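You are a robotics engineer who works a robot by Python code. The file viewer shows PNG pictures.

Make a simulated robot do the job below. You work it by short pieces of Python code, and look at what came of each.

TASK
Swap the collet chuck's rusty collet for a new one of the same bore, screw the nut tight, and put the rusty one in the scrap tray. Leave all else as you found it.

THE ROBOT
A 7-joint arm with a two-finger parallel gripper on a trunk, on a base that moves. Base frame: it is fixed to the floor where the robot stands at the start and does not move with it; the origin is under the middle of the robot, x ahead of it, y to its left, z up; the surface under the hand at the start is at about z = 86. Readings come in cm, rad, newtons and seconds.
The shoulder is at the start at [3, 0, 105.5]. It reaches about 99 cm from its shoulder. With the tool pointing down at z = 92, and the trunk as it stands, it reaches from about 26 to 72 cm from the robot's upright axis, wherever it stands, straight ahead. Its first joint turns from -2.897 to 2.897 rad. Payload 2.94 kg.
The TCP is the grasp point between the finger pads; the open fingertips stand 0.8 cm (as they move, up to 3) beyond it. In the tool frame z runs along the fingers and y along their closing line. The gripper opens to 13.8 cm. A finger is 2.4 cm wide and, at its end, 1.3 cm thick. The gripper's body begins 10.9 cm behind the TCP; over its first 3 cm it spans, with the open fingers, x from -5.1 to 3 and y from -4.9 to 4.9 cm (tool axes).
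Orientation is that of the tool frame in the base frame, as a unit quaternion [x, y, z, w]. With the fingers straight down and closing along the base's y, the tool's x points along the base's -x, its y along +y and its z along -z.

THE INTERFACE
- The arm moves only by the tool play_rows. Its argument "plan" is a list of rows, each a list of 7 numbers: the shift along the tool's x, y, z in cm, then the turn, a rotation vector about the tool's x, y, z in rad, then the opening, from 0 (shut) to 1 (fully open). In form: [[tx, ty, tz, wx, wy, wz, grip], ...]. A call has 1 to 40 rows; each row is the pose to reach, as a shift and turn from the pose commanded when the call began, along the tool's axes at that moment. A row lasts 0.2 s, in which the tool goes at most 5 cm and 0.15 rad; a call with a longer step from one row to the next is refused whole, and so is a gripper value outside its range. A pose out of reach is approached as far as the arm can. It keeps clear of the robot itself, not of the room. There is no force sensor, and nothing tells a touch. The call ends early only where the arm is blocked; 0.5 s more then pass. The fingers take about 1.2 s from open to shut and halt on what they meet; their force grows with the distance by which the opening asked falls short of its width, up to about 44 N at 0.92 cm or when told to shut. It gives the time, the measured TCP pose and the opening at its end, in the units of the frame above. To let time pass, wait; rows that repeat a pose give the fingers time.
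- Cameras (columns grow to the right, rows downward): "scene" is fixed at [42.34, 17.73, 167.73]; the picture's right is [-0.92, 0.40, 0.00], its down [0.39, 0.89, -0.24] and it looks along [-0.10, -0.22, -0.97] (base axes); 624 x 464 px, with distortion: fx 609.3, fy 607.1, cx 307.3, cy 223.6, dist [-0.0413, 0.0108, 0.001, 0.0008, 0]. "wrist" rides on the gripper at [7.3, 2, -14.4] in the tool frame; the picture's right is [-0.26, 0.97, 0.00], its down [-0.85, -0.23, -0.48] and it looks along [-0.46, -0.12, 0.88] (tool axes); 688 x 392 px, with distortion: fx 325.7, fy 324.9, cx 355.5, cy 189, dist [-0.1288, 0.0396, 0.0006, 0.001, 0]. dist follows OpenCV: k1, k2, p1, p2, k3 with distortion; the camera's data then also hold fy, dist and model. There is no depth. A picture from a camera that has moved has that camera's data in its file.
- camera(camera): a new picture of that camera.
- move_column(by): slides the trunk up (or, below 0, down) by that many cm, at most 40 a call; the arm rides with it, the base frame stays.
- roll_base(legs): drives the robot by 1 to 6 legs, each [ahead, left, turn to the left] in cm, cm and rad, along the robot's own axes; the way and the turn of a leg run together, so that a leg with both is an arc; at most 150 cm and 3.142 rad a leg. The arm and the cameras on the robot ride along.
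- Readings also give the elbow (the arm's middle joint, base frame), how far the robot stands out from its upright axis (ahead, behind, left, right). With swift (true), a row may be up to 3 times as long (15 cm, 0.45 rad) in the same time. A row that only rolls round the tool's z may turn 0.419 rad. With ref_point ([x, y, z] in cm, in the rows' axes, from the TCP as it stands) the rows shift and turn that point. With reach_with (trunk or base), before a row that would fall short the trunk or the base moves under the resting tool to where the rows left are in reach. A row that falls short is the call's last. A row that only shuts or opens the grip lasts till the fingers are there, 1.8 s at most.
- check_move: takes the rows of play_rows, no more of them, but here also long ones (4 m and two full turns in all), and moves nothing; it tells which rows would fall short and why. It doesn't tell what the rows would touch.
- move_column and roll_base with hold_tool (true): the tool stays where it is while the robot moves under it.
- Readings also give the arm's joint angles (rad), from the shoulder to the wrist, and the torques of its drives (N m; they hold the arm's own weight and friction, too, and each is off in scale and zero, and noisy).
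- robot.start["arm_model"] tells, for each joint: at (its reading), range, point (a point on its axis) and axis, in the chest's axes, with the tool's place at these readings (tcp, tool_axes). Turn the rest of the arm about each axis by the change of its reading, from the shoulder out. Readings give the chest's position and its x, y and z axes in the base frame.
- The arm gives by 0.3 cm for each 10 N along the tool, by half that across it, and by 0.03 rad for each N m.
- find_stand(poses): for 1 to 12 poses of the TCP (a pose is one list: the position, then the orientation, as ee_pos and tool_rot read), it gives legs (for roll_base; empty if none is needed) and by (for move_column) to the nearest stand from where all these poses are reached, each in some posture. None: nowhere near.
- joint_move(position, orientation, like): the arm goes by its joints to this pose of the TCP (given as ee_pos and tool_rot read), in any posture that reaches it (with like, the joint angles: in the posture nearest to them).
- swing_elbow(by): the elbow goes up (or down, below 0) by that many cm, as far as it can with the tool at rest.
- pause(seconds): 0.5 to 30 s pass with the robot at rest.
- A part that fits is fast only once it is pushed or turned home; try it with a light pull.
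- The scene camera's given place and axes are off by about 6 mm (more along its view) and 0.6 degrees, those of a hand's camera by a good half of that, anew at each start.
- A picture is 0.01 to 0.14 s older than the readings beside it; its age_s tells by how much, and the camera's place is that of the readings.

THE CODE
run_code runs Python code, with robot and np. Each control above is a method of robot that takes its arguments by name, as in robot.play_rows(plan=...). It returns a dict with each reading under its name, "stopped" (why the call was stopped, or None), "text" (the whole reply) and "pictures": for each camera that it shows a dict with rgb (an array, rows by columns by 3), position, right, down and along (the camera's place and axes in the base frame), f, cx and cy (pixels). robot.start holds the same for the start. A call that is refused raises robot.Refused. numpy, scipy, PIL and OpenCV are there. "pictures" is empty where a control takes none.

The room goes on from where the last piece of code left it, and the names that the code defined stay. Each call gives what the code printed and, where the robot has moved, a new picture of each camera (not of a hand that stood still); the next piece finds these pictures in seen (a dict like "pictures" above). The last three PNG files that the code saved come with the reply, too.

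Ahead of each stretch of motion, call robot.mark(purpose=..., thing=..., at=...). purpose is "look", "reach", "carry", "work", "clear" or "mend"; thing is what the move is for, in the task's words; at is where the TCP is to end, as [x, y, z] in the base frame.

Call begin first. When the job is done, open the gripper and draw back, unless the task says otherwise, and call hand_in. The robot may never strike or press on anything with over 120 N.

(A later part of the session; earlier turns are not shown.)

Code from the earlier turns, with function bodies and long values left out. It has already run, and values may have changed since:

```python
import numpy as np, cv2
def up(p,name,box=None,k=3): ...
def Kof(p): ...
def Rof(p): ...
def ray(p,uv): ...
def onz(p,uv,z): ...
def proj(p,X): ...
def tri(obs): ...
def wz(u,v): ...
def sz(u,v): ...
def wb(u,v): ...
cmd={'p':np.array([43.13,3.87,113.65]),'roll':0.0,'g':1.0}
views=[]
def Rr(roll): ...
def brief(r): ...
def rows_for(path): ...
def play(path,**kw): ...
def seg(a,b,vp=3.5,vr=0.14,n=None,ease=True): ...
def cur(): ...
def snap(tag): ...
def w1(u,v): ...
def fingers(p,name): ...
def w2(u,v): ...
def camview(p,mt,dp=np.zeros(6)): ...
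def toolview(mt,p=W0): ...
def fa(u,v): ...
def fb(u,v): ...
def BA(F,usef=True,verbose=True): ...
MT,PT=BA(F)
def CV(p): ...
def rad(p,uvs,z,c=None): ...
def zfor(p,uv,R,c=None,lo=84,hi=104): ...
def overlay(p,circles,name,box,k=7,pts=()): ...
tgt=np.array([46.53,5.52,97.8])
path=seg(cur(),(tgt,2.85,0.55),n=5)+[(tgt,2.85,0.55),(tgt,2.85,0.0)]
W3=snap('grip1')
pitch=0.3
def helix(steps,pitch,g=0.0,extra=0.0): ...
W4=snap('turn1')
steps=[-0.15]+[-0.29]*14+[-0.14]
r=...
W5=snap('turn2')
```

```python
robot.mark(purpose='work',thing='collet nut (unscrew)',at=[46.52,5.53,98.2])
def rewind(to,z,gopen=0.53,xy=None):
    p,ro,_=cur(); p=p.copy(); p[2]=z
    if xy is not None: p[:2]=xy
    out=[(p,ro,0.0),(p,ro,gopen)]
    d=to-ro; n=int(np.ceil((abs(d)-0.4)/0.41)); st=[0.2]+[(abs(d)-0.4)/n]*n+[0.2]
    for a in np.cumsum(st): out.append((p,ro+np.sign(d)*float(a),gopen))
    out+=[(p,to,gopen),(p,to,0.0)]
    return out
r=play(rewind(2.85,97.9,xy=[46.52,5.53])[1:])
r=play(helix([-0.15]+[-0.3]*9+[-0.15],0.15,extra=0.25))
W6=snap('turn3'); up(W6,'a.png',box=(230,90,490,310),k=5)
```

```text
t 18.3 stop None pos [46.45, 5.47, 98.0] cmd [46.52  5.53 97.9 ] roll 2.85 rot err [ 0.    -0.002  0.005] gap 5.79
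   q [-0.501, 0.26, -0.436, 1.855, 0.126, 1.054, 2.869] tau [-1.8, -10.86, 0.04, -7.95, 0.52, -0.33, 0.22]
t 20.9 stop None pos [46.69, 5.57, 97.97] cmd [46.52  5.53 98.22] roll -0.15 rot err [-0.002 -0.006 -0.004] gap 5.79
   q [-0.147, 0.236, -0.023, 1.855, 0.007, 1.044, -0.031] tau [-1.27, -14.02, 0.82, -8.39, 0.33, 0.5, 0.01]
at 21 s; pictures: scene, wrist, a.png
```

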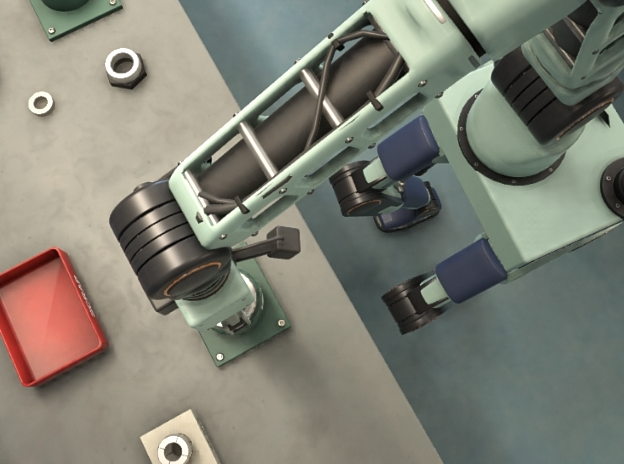

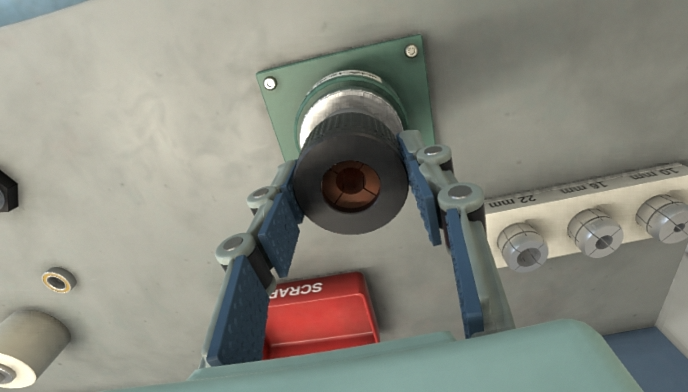

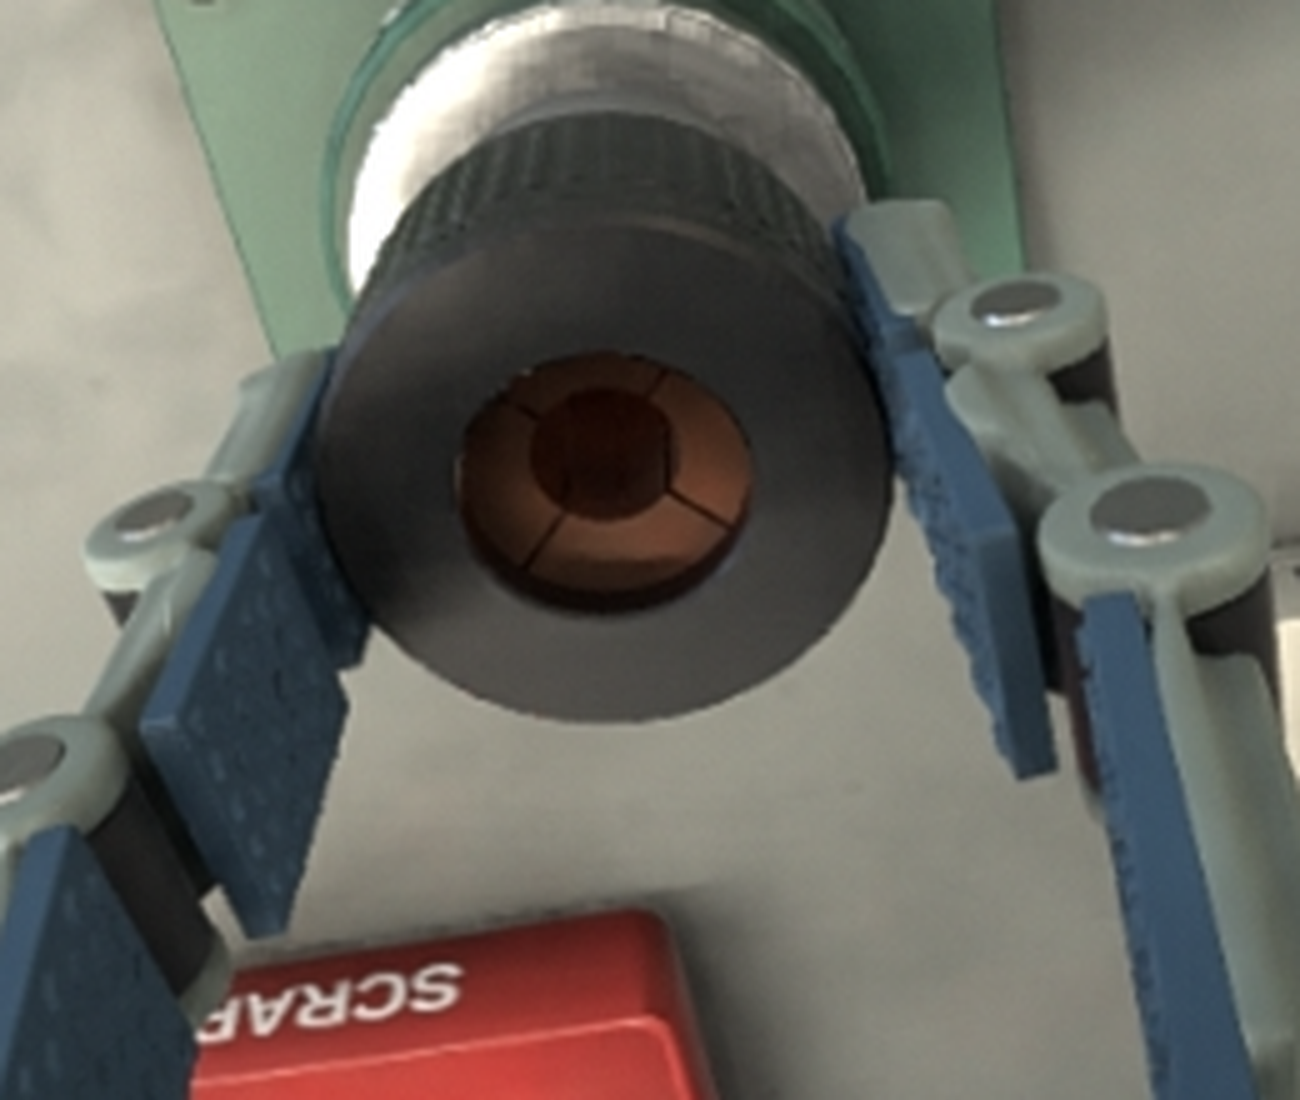

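```python
r=play(helix([-0.15]+[-0.285]*9+[-0.135],0.15,extra=0.15))
W7=snap('turn4'); up(W7,'a.png',box=(230,90,490,310),k=5)
up(W6,'b.png',box=(470,150,688,290),k=7)
up(W5,'c.png',box=(0,0,200,200),k=6)
```

```text
t 23.4 stop None pos [46.47, 5.53, 98.0] cmd [46.52  5.53 98.44] roll -3.0 rot err [-0.    -0.004  0.001] gap 5.79
   q [0.178, 0.25, 0.354, 1.854, -0.098, 1.058, -2.787] tau [-0.58, -15.83, 1.07, -11.66, -0.21, -0.23, 0.09]
at 23 s; pictures: scene, wrist, a.png, b.png, c.png
```

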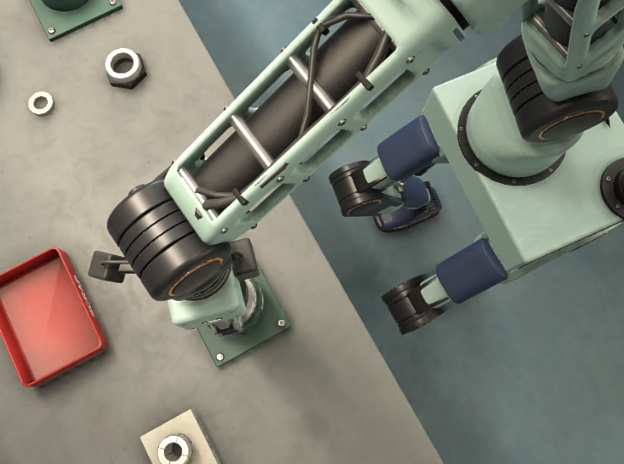

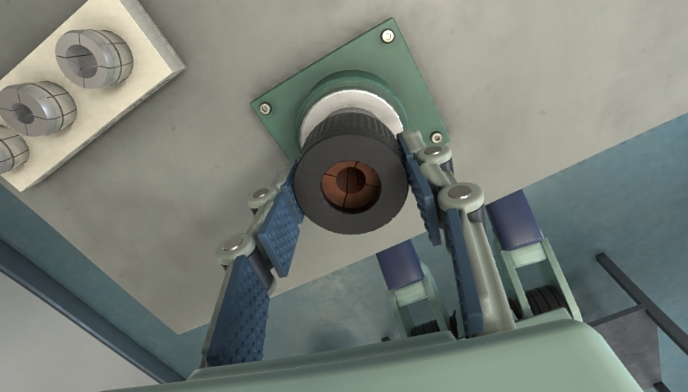

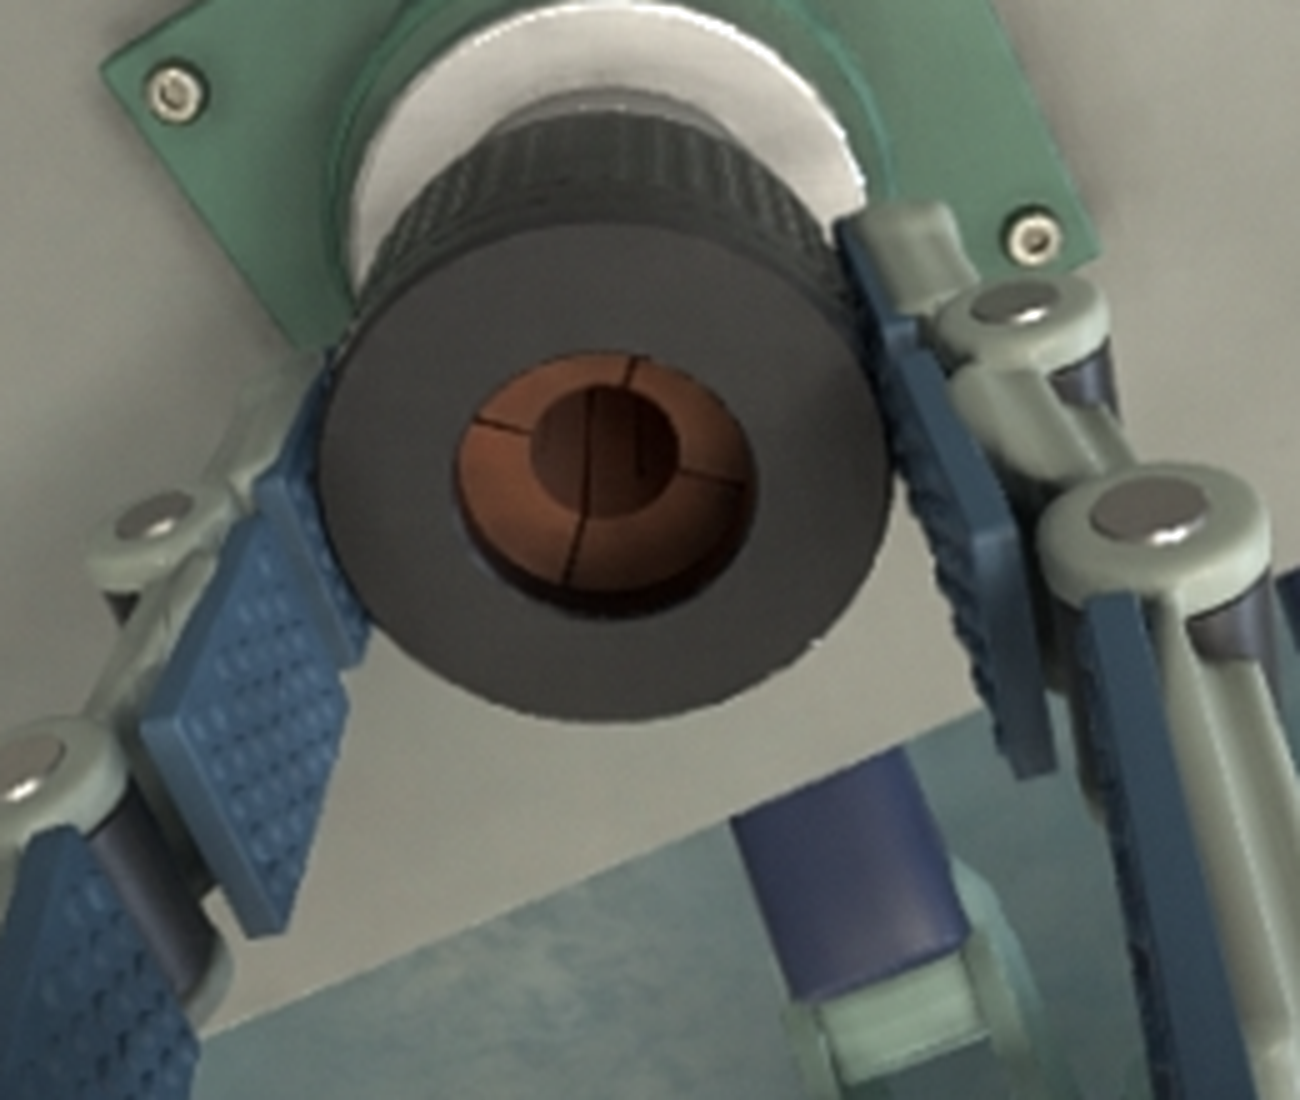

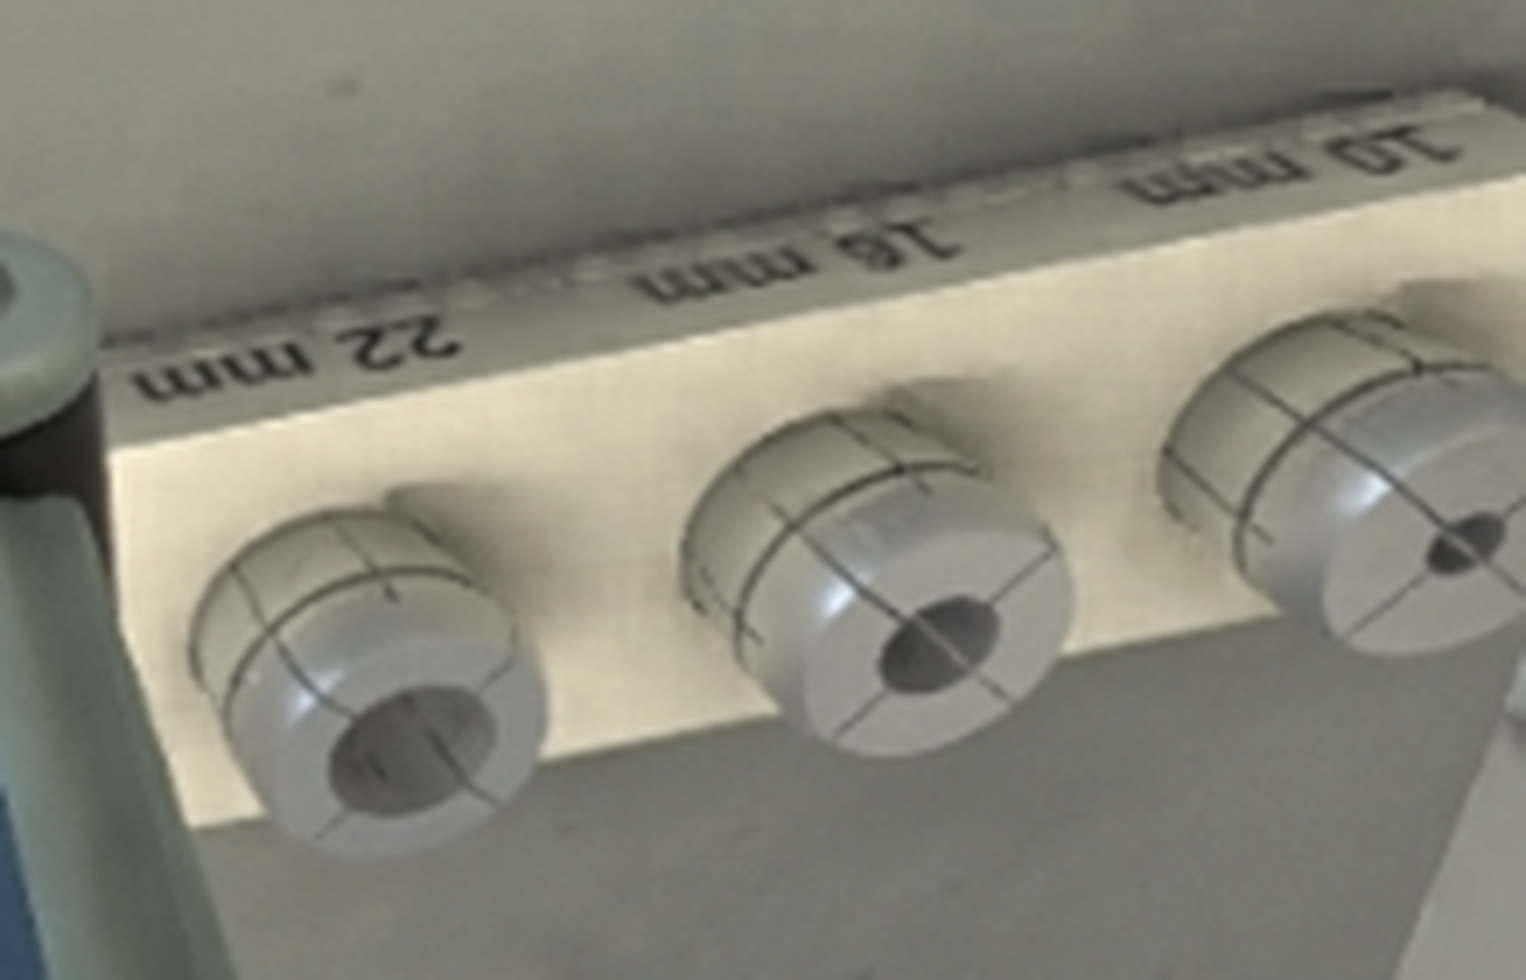

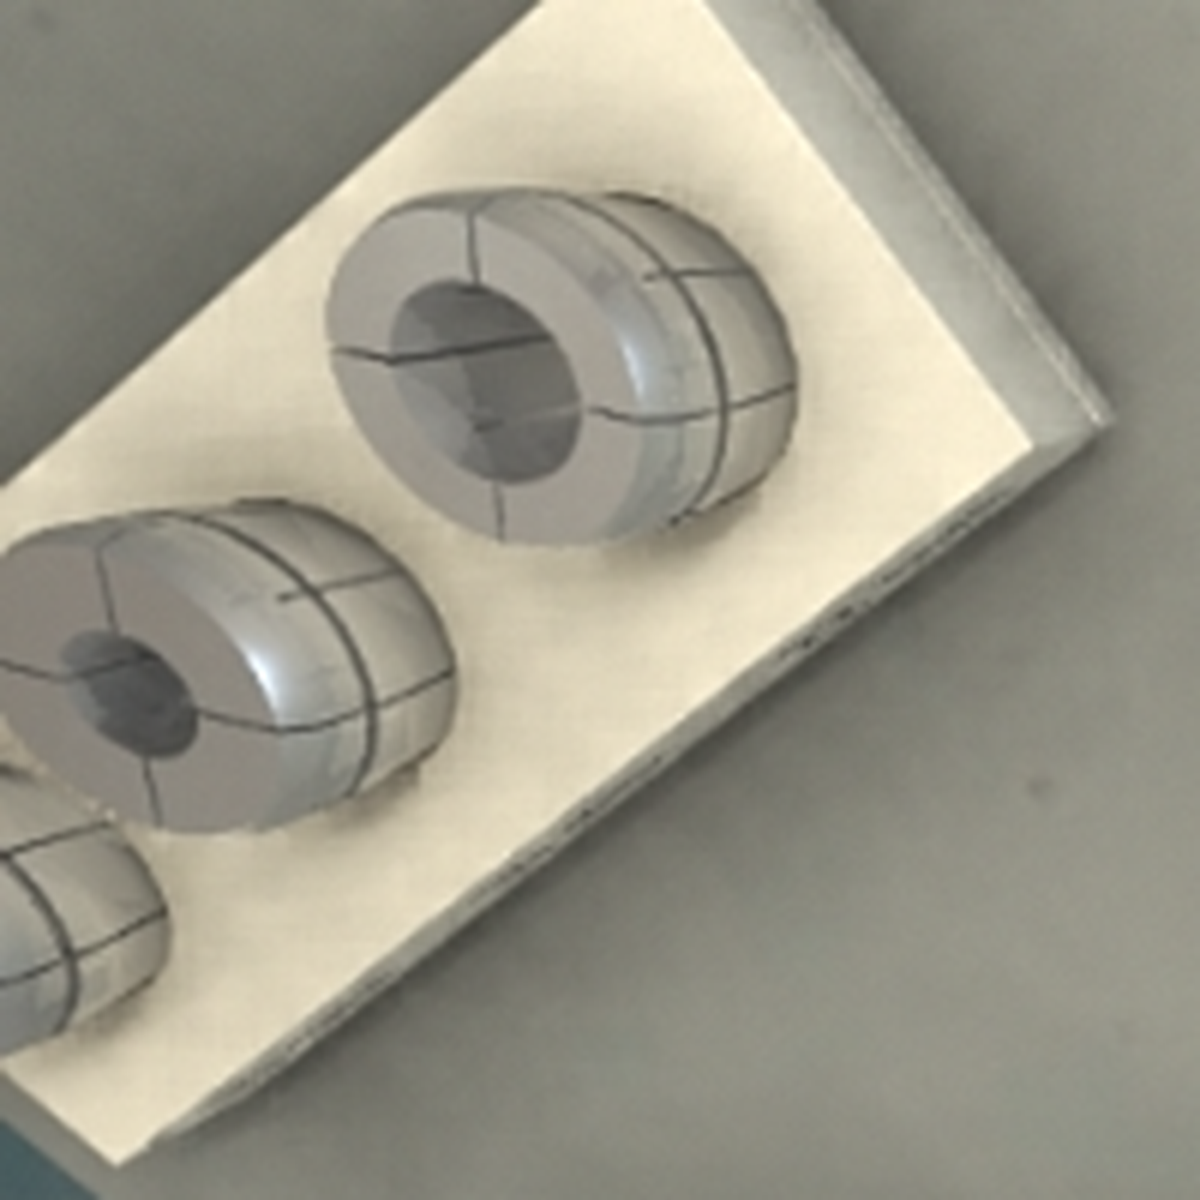

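```python
robot.mark(purpose='work',thing='collet nut (unscrew)',at=[46.57,5.56,98.4])
r=play(rewind(2.85,98.0,xy=[46.59,5.58]))
cmd_save=cur()
path=helix([-0.15]+[-0.3]*9+[-0.15],0.15,extra=0.3)
path=[(p+np.array([-0.04,-0.03,0]),ro,g) for p,ro,g in path]
r=play(path)
W8=snap('turn5'); up(W8,'a.png',box=(230,90,490,310),k=5)
```

```text
t 28.5 stop None pos [46.57, 5.44, 98.16] cmd [46.59  5.58 98.  ] roll 2.85 rot err [-0.     0.002 -0.004] gap 5.69
   q [-0.473, 0.255, -0.403, 1.854, 0.115, 1.056, 2.873] tau [-1.21, -12.11, -0.84, -7.12, 0.24, -0.3, -0.07]
t 31.1 stop None pos [46.53, 5.6, 98.15] cmd [46.55  5.55 98.37] roll -0.15 rot err [-0.002 -0.    -0.002] gap 5.69
   q [-0.129, 0.236, -0.002, 1.852, 0.0, 1.052, -0.023] tau [-1.54, -14.21, 1.3, -7.12, 0.48, 1.11, 0.04]
at 31 s; pictures: scene, wrist, a.png
```

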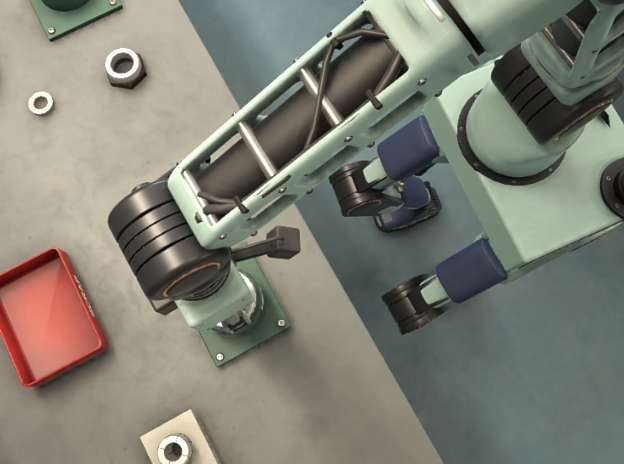

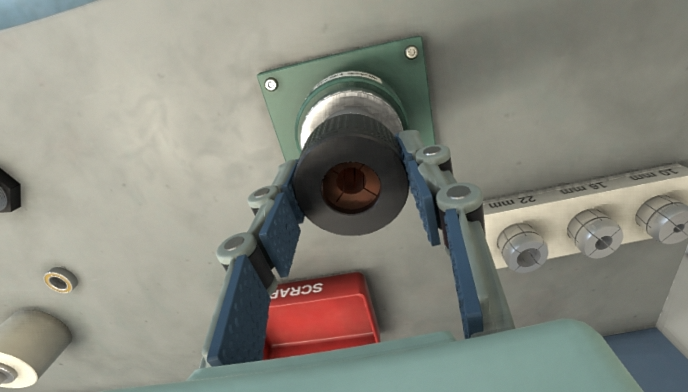

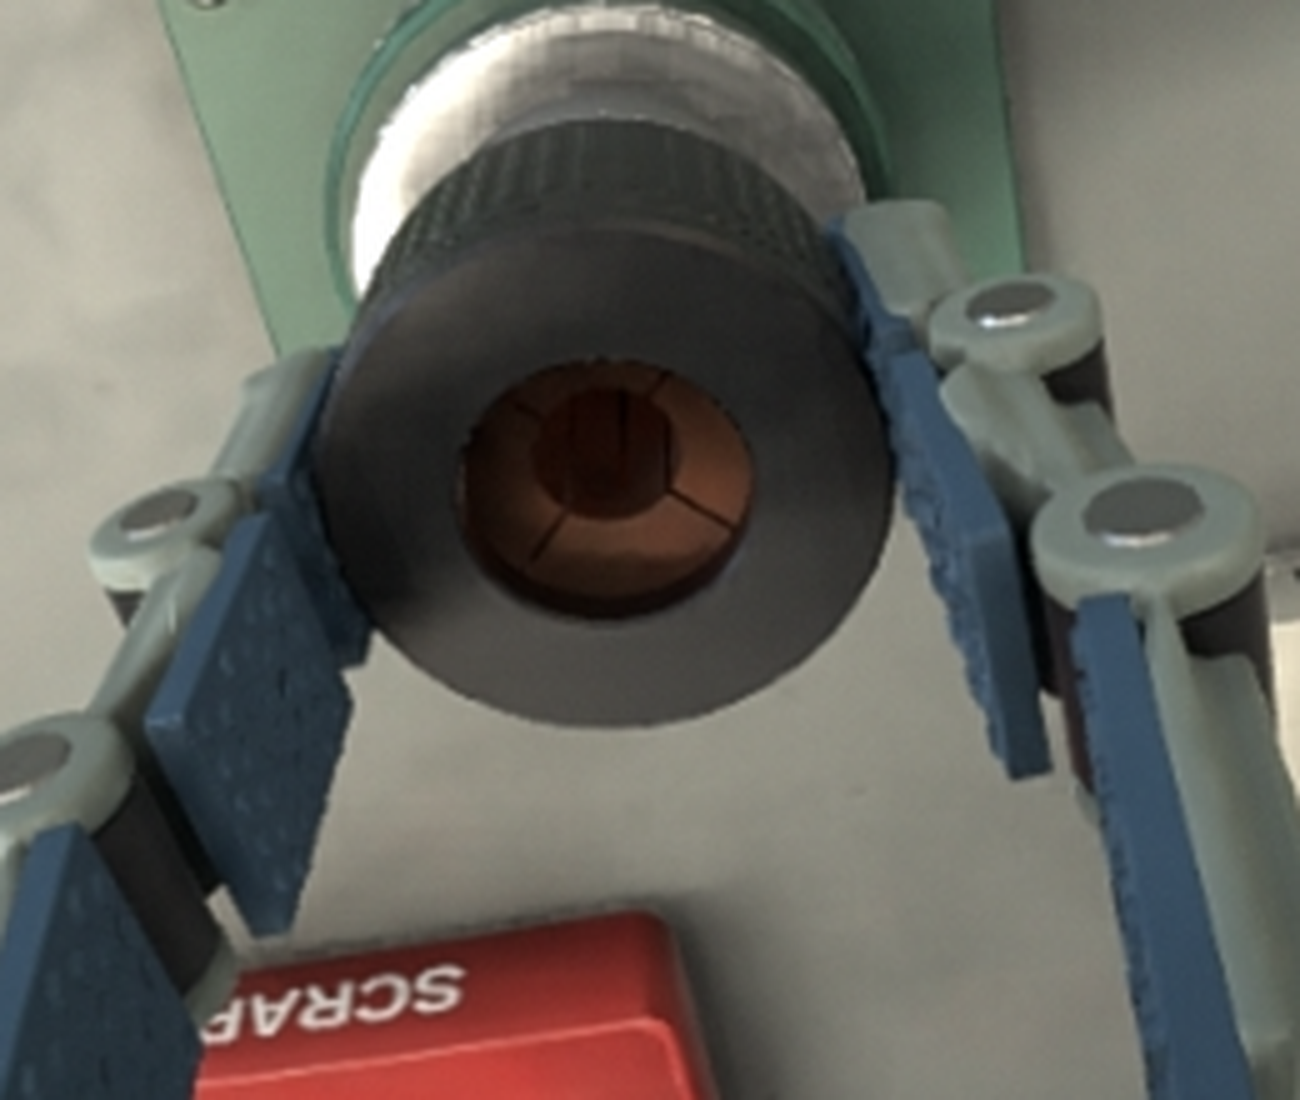

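```python
r=play(helix([-0.15]+[-0.285]*9+[-0.135],0.15,extra=0.3))
W9=snap('turn6'); up(W9,'a.png',box=(230,90,490,310),k=5)
```

```text
t 33.6 stop None pos [46.5, 5.6, 98.25] cmd [46.55  5.55 98.74] roll -3.0 rot err [-0.002 -0.002  0.001] gap 5.69
   q [0.147, 0.243, 0.318, 1.852, -0.086, 1.059, -2.796] tau [-1.28, -17.2, 1.96, -12.43, 0.29, 0.07, -0.03]
at 34 s; pictures: scene, wrist, a.png
```

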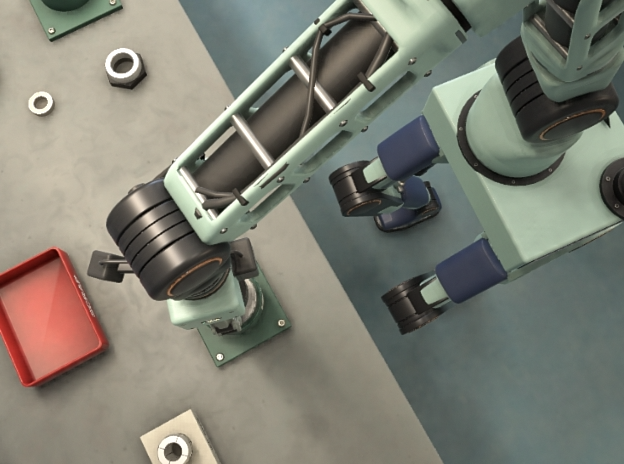

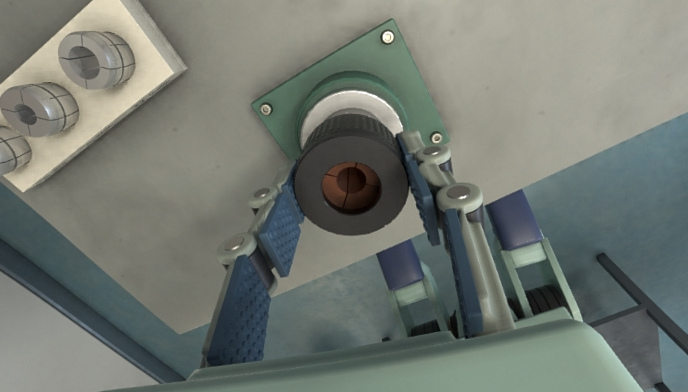

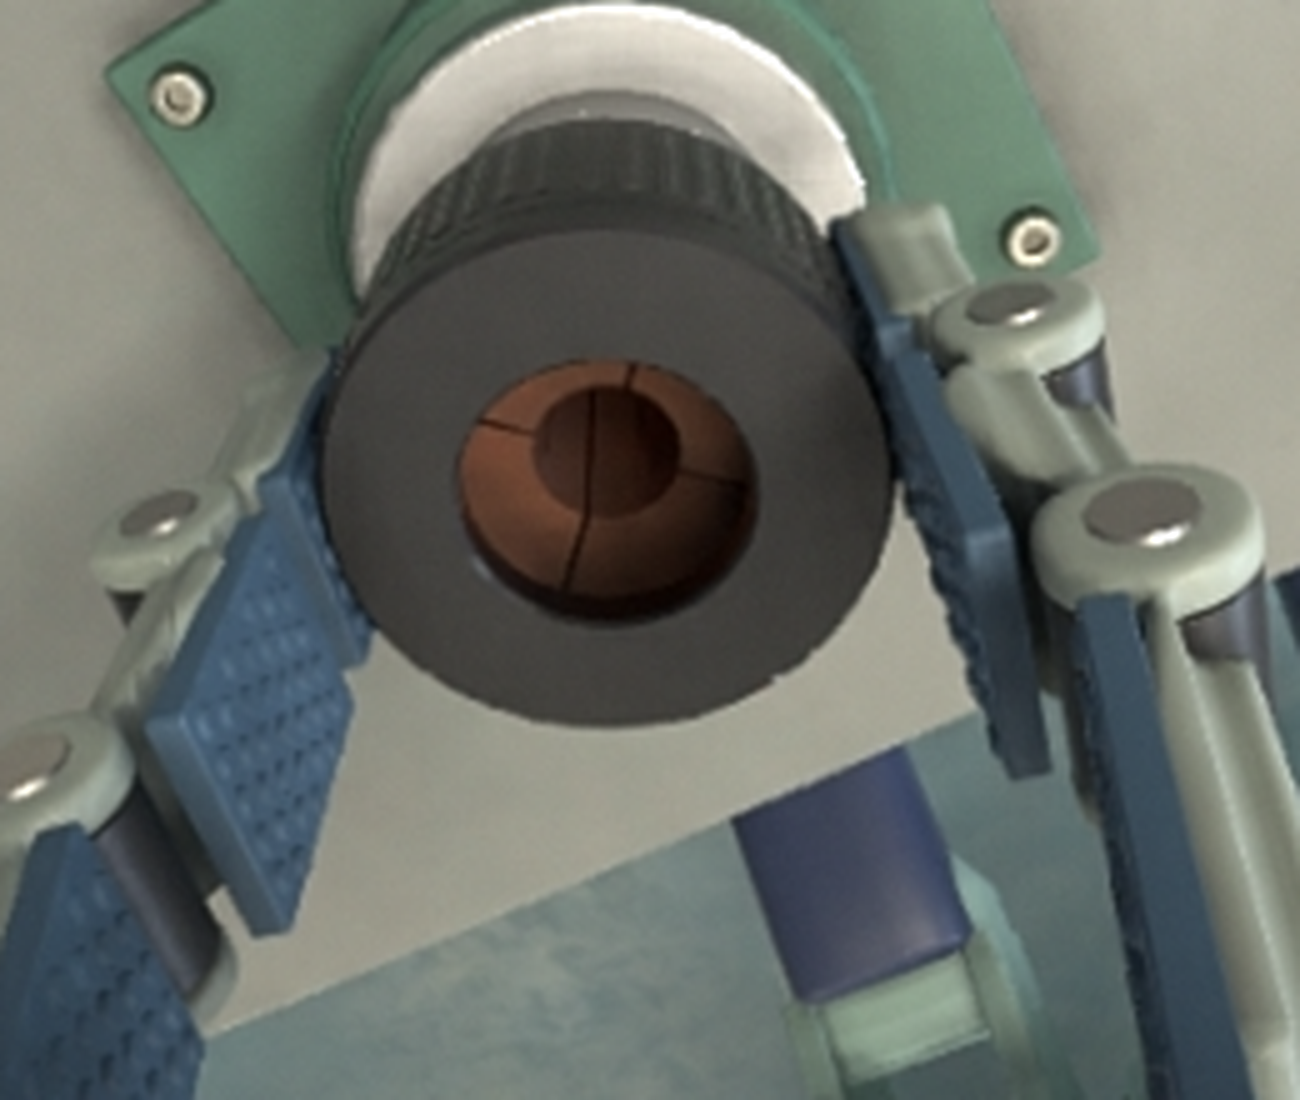

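```python
robot.mark(purpose='work',thing='collet nut (unscrew)',at=[46.57,5.56,98.7])
r=play(rewind(2.85,98.15,xy=[46.59,5.6]))
path=helix([-0.15]+[-0.3]*9+[-0.15],0.15,extra=0.55)
path=[(p+np.array([-0.04,-0.05,0]),ro,g) for p,ro,g in path]
r=play(path)
W10=snap('turn7'); up(W10,'a.png',box=(230,90,490,310),k=5)
```

```text
t 38.7 stop None pos [46.68, 5.53, 98.24] cmd [46.59  5.6  98.15] roll 2.85 rot err [-0.002 -0.002  0.   ] gap 5.8
   q [-0.494, 0.258, -0.428, 1.845, 0.12, 1.065, 2.871] tau [-2.14, -11.64, 0.46, -7.35, 0.72, 0.12, 0.05]
t 41.3 stop None pos [46.55, 5.69, 98.31] cmd [46.55  5.55 98.77] roll -0.15 rot err [ 0.    -0.002 -0.   ] gap 5.8
   q [-0.148, 0.23, -0.024, 1.854, 0.005, 1.056, -0.03] tau [-0.71, -17.78, 0.34, -11.28, 0.04, 0.3, 0.02]
at 41 s; pictures: scene, wrist, a.png
```

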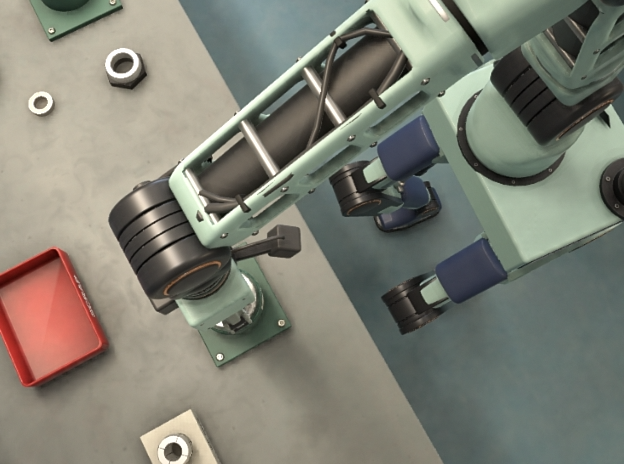

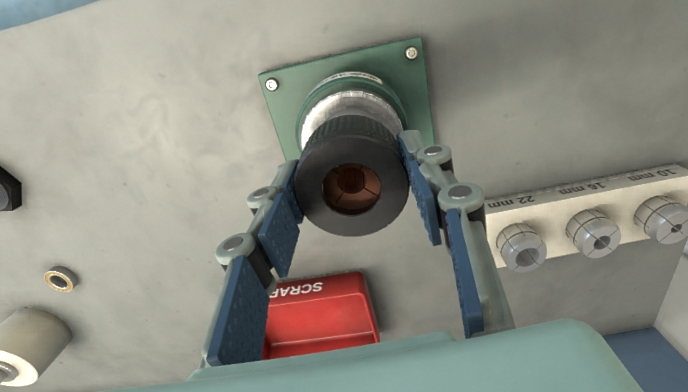

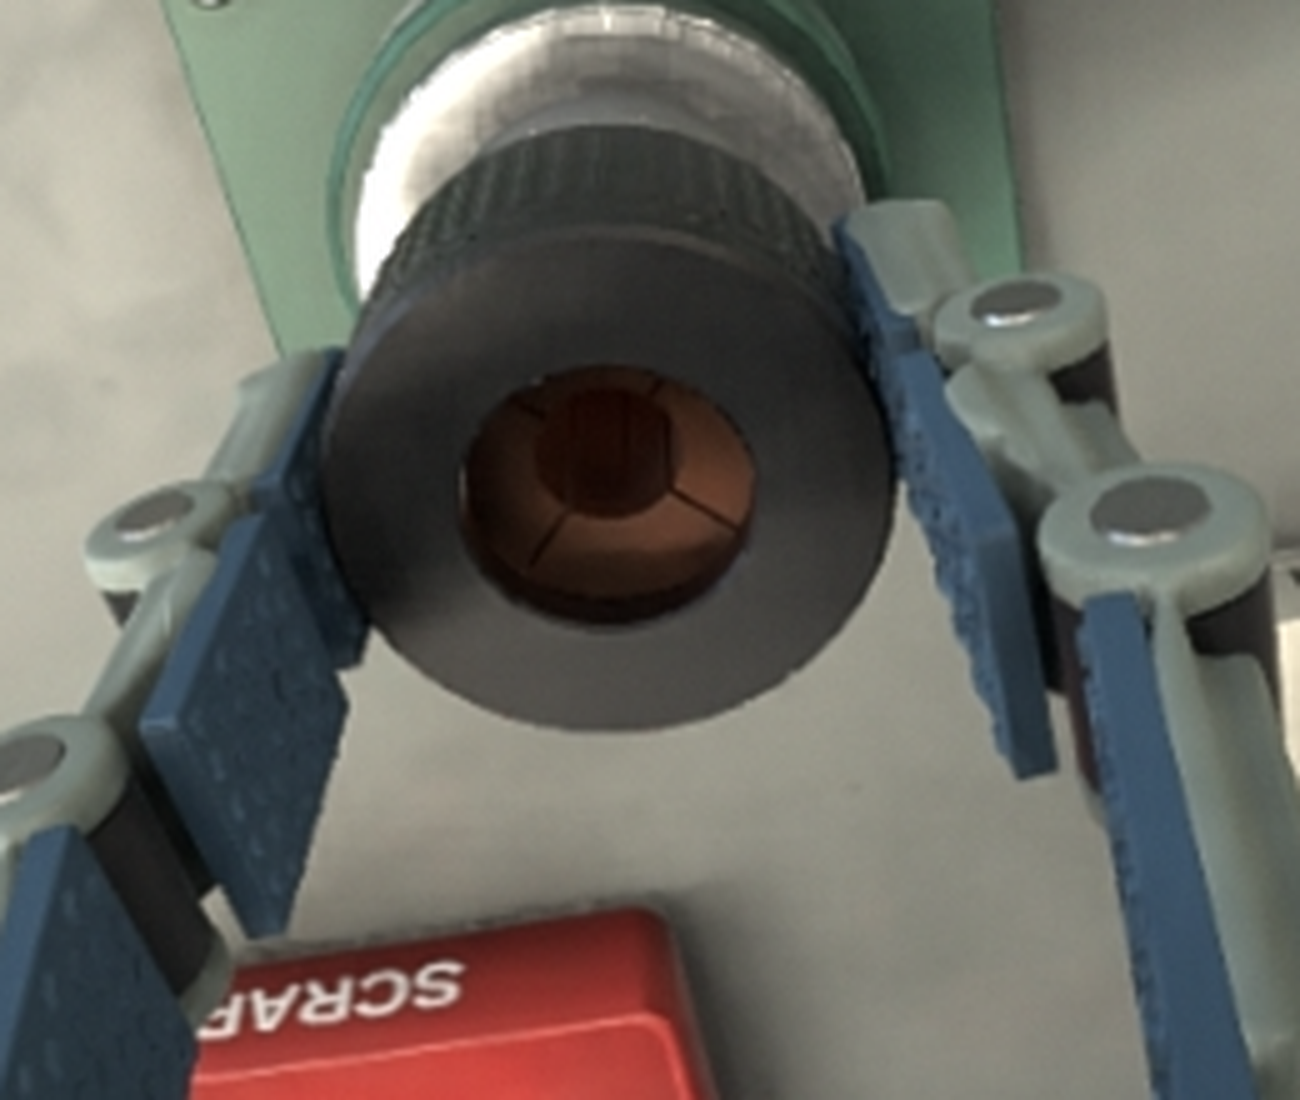

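```python
r=play(helix([-0.15]+[-0.285]*9+[-0.135],0.15,extra=0.0))
W11=snap('turn8'); up(W11,'a.png',box=(230,90,490,310),k=5)
```

```text
t 43.8 stop None pos [46.48, 5.66, 98.29] cmd [46.55  5.55 98.84] roll -3.0 rot err [-0.     0.     0.003] gap 5.8
   q [0.168, 0.244, 0.342, 1.848, -0.093, 1.063, -2.791] tau [-1.23, -17.52, 2.07, -12.03, 0.42, -0.06, 0.02]
at 44 s; pictures: scene, wrist, a.png
```

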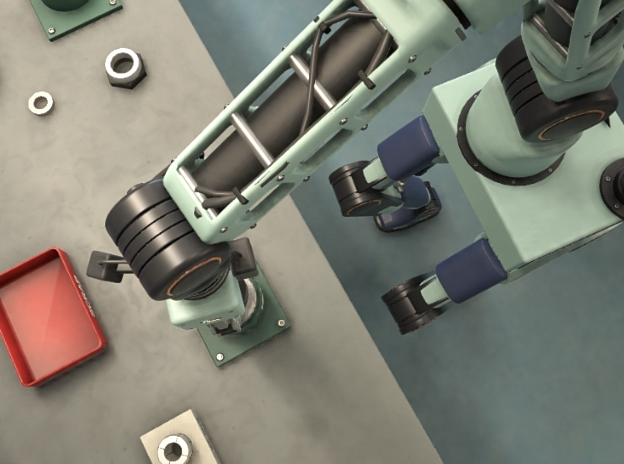

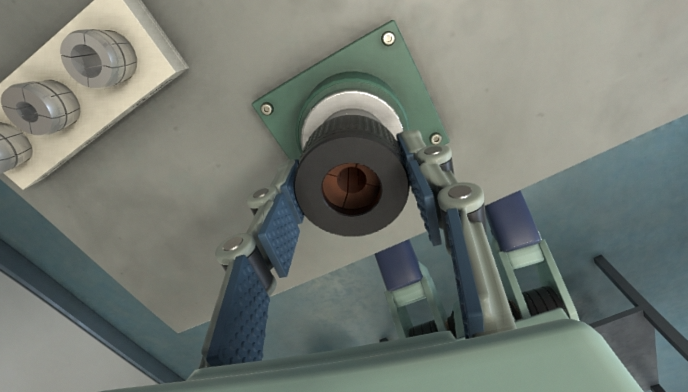

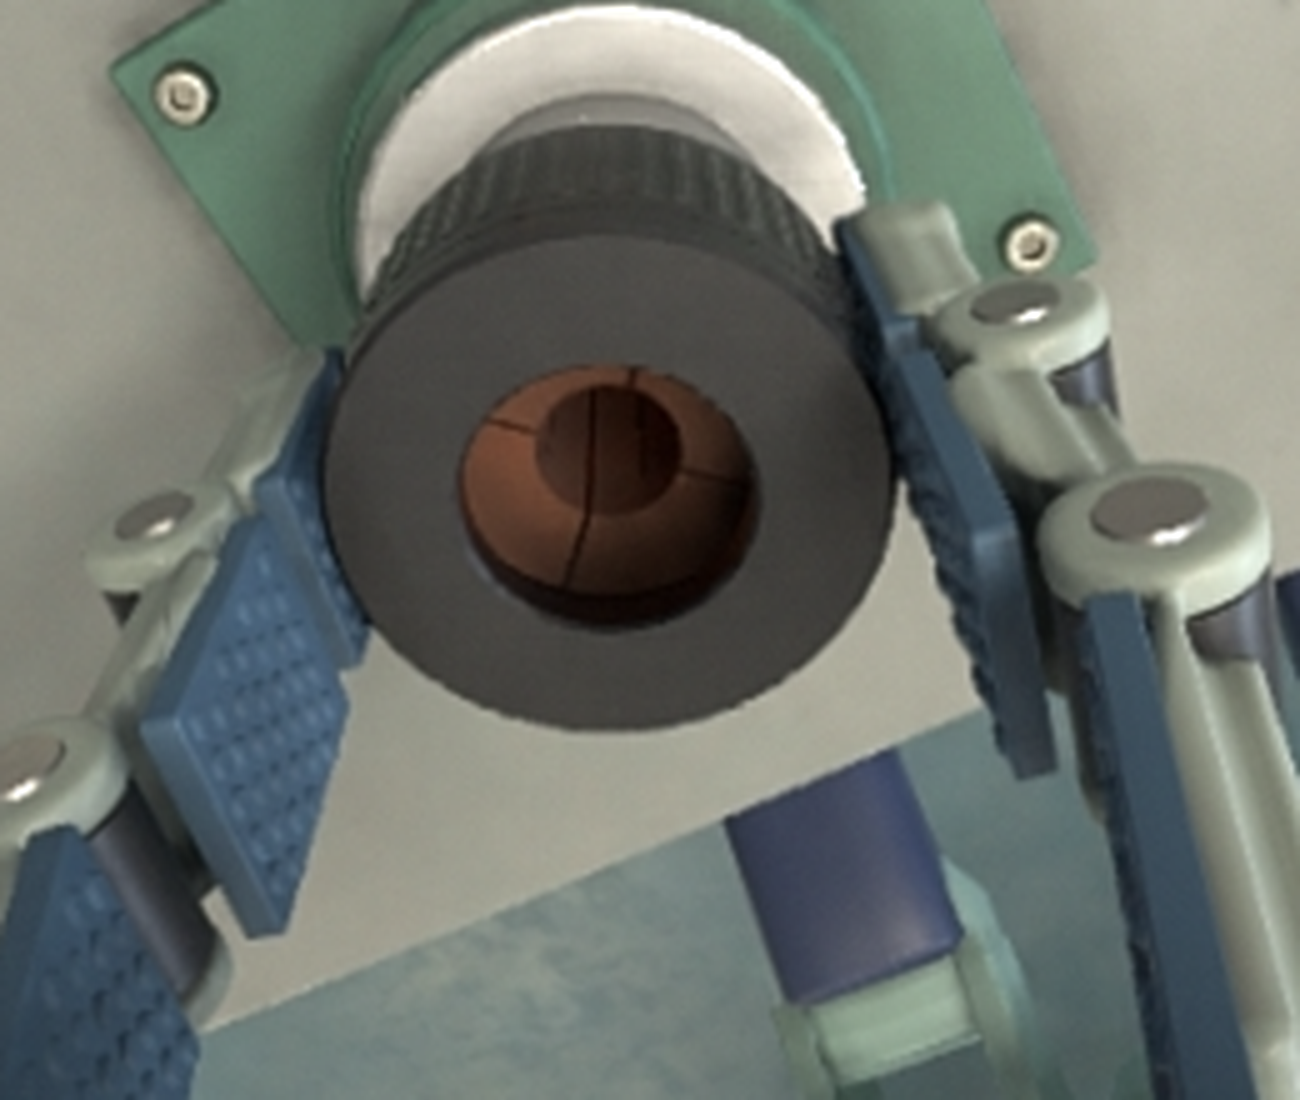

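```python
robot.mark(purpose='work',thing='collet nut (unscrew)',at=[46.57,5.56,98.9])
total=4*5.85
r=play(rewind(2.85,98.3,xy=[46.57,5.6]))
path=helix([-0.15]+[-0.3]*9+[-0.15],0.15,extra=0.55)
path=[(p+np.array([-0.02,-0.04,0]),ro,g) for p,ro,g in path]
r=play(path); total+=3.0
if cmd['p'][2]-r['ee_pos'][2]>0.3:
    r=play(helix([-0.15]+[-0.285]*9+[-0.135],0.15)); total+=2.85
print(total/2/np.pi)
W12=snap('turn9'); up(W12,'a.png',box=(230,90,490,310),k=5)
```

```text
t 48.9 stop None pos [46.47, 5.67, 98.3] cmd [46.57  5.6  98.3 ] roll 2.85 rot err [-0.     0.002  0.   ] gap 5.9
   q [-0.518, 0.257, -0.457, 1.847, 0.131, 1.066, 2.862] tau [-2.46, -11.52, 0.18, -7.39, 0.79, 0.14, 0.03]
t 51.5 stop None pos [46.72, 5.6, 98.96] cmd [46.55  5.56 98.92] roll -0.15 rot err [-0.     0.002 -0.002] gap 5.84
   q [-0.169, 0.232, -0.049, 1.833, 0.012, 1.079, -0.037] tau [-0.89, -13.52, 0.15, -8.82, 0.01, -0.36, 0.11]
4.2016904976260365
at 52 s; pictures: scene, wrist, a.png
```

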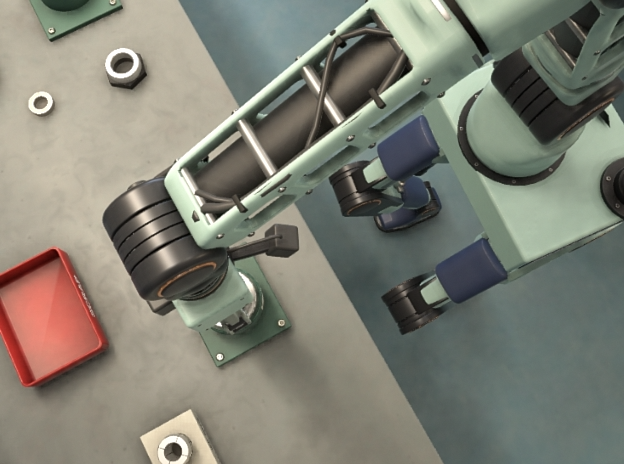

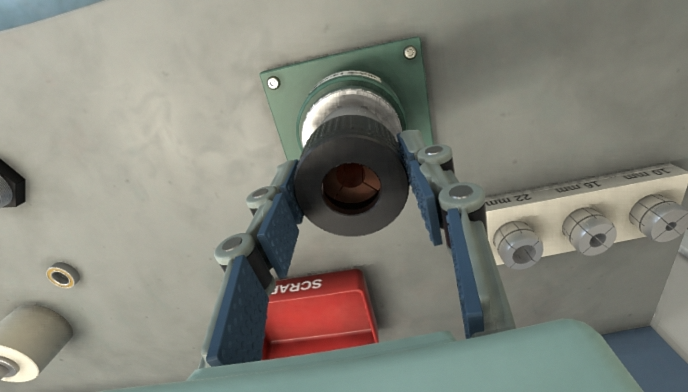

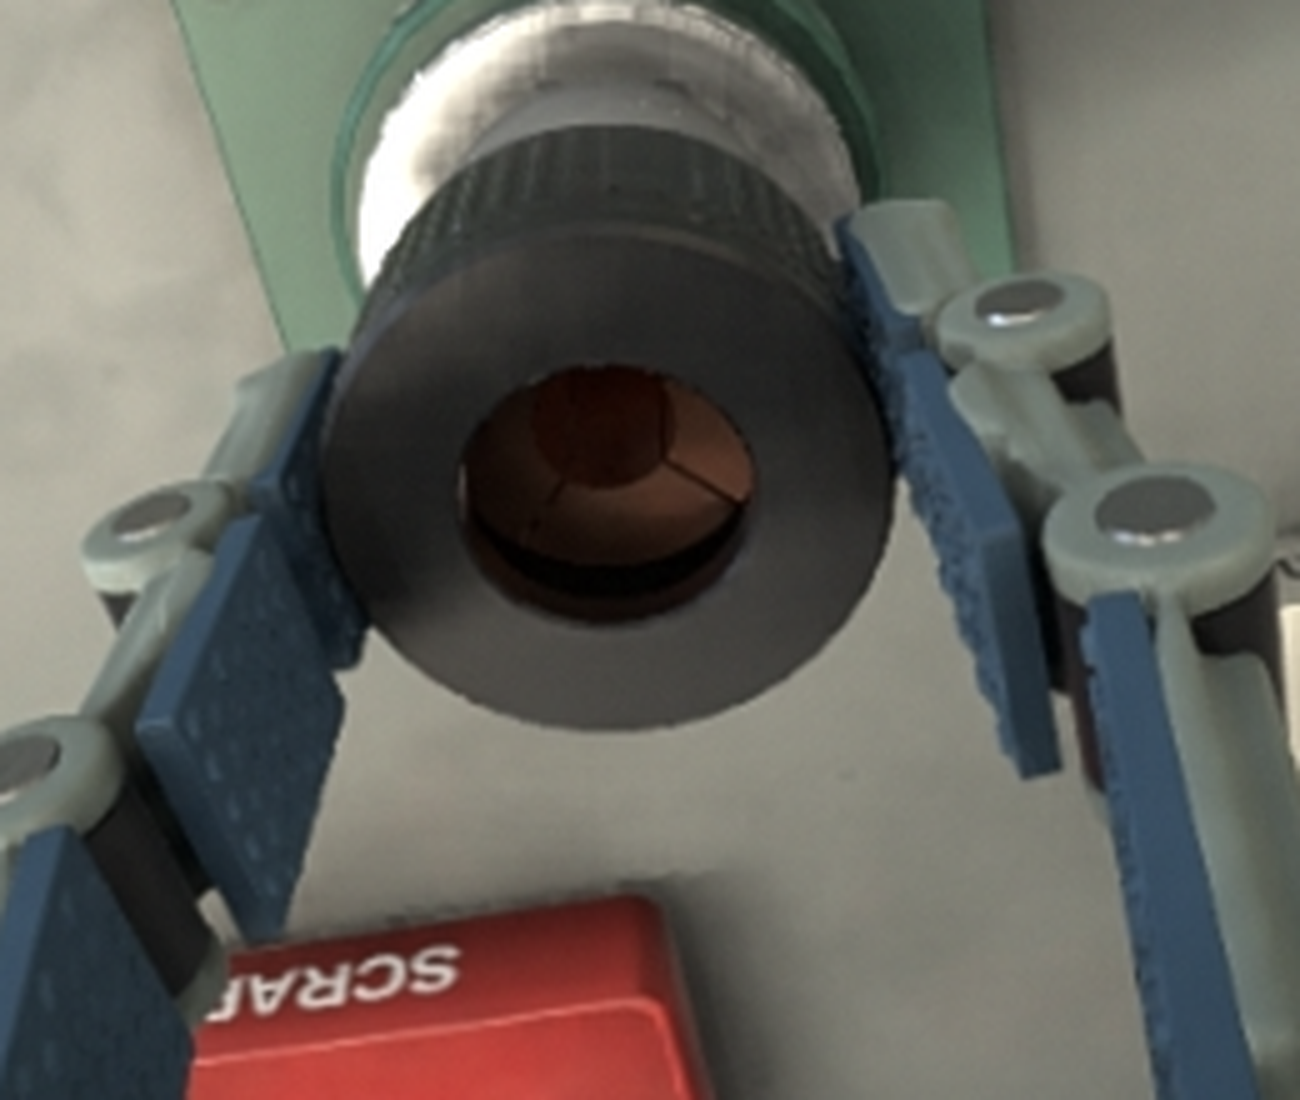

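```python
from scipy import ndimage as ndi
def bolt_det(p,X):
    C=CV(p); uv=proj(C,X)[0]; 
    if not(10<uv[0]<678 and 10<uv[1]<382): return None
    rpx=0.45*p['f']/np.linalg.norm(X-C['position'])
    k=8; R=int(rpx+4); u0,v0=int(round(uv[0]))-R,int(round(uv[1]))-R
    im=cv2.resize(p['rgb'][v0:v0+2*R+1,u0:u0+2*R+1],None,fx=k,fy=k,interpolation=cv2.INTER_CUBIC).astype(float)
    g=im[...,0]; bg=np.median(np.r_[g[0],g[-1],g[:,0],g[:,-1]]); hi=np.percentile(g,95)
    if hi<170: return None
    m=ndi.binary_fill_holes(g>(bg+hi)/2); l,n=ndi.label(m); i=l[l.shape[0]//2,l.shape[1]//2]
    if i==0: return None
    m=l==i; a=m.sum()/k/k/(np.pi*rpx**2)
    if m[0].any() or m[-1].any() or m[:,0].any() or m[:,-1].any() or not 0.55<a<1.3: return None
    y,x=ndi.center_of_mass(m); return (u0+(x+.5)/k-.5,v0+(y+.5)/k-.5),a,uv
G={k:[] for k in('b_fr','b_fl','b_nl','b_nr')}
for p in views:
    for k in G:
        d=bolt_det(p,PT[k])
        if d: G[k].append((p,d[0])); print(p['tag'],k,np.round(d[0],1),round(d[1],2),np.round(np.array(d[0])-d[2],1))
up(W6,'a.png',box=(470,150,688,290),k=7)
up(W11,'b.png',box=(0,0,200,200),k=6)
up(W12,'c.png',box=(470,150,688,290),k=7)
```

```text
start b_fr [345.1 154.3] 0.69 [-0.1  0.4]
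start b_fl [423.3 127.3] 0.83 [-0.   0.3]
start b_nl [403.2  60.4] 0.92 [-0.   0.3]
start b_nr [319.2  92.4] 0.82 [-0.2  0.2]
in1 b_fr [410.2 128. ] 0.79 [0.4 0.4]
in1 b_fl [396.6  26.3] 0.98 [0.2 0. ]
in1 b_nl [310.   44.4] 1.02 [-0.3  0.2]
in1 b_nr [333.3 142. ] 0.8 [-0.1  0.5]
in2 b_fr [412.5  60. ] 0.94 [ 0.4 -0.2]
in2 b_fl [289.2  56.8] 0.92 [0.1 0.1]
in2 b_nl [294.  150.6] 0.9 [-0.1  0.4]
in2 b_nr [403.4 153. ] 0.85 [0.5 0.2]
grip1 b_fr [422.1  63.2] 0.95 [ 0.3 -1.1]
grip1 b_fl [275.4  73.9] 0.9 [-0.1 -0.7]
turn1 b_fl [402.8  46.2] 0.97 [ 0.8 -0.1]
turn1 b_nl [281.7  64.3] 0.96 [0.6 0.7]
turn2 b_fr [388.2  38. ] 0.97 [-0.8 -0. ]
turn2 b_fl [264.5 110.9] 0.82 [0.5 1.8]
turn2 b_nr [437.3 140.1] 0.81 [ 1.  -0.8]
turn3 b_nl [411.   50.5] 0.95 [-0.6  0. ]
turn3 b_nr [269.   83.4] 0.9 [-0.3  1.3]
turn4 b_fr [387.6  35.5] 0.95 [-0.4 -0.9]
turn4 b_fl [264.5 108.5] 0.82 [0.9 0.6]
turn4 b_nr [436.5 137.6] 0.82 [ 0.9 -1.3]
turn5 b_nl [411.   51.9] 0.96 [ 0.2 -1.4]
turn5 b_nr [270.1  84.4] 0.91 [-0.  -0.2]
turn6 b_fr [387.6  36.6] 0.97 [-0.8  0. ]
turn6 b_fl [265.4 109.2] 0.82 [0.2 1.7]
turn6 b_nr [436.4 138. ] 0.83 [ 0.8 -0.2]
turn7 b_nl [411.   52.6] 0.96 [1.7 0.2]
turn7 b_nr [270.9  84.5] 0.91 [1.4 0.5]
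turn8 b_fr [388.4  38. ] 0.98 [-0.8  1.9]
turn8 b_fl [266.2 108.9] 0.83 [-0.1  1.8]
turn8 b_nr [435.9 138.9] 0.83 [-0.6  1.3]
turn9 b_nl [409.6  52.2] 0.95 [0.3 2.3]
turn9 b_nr [272.4  82.9] 0.91 [-0.   2.3]
at 52 s; pictures: a.png, b.png, c.png
```

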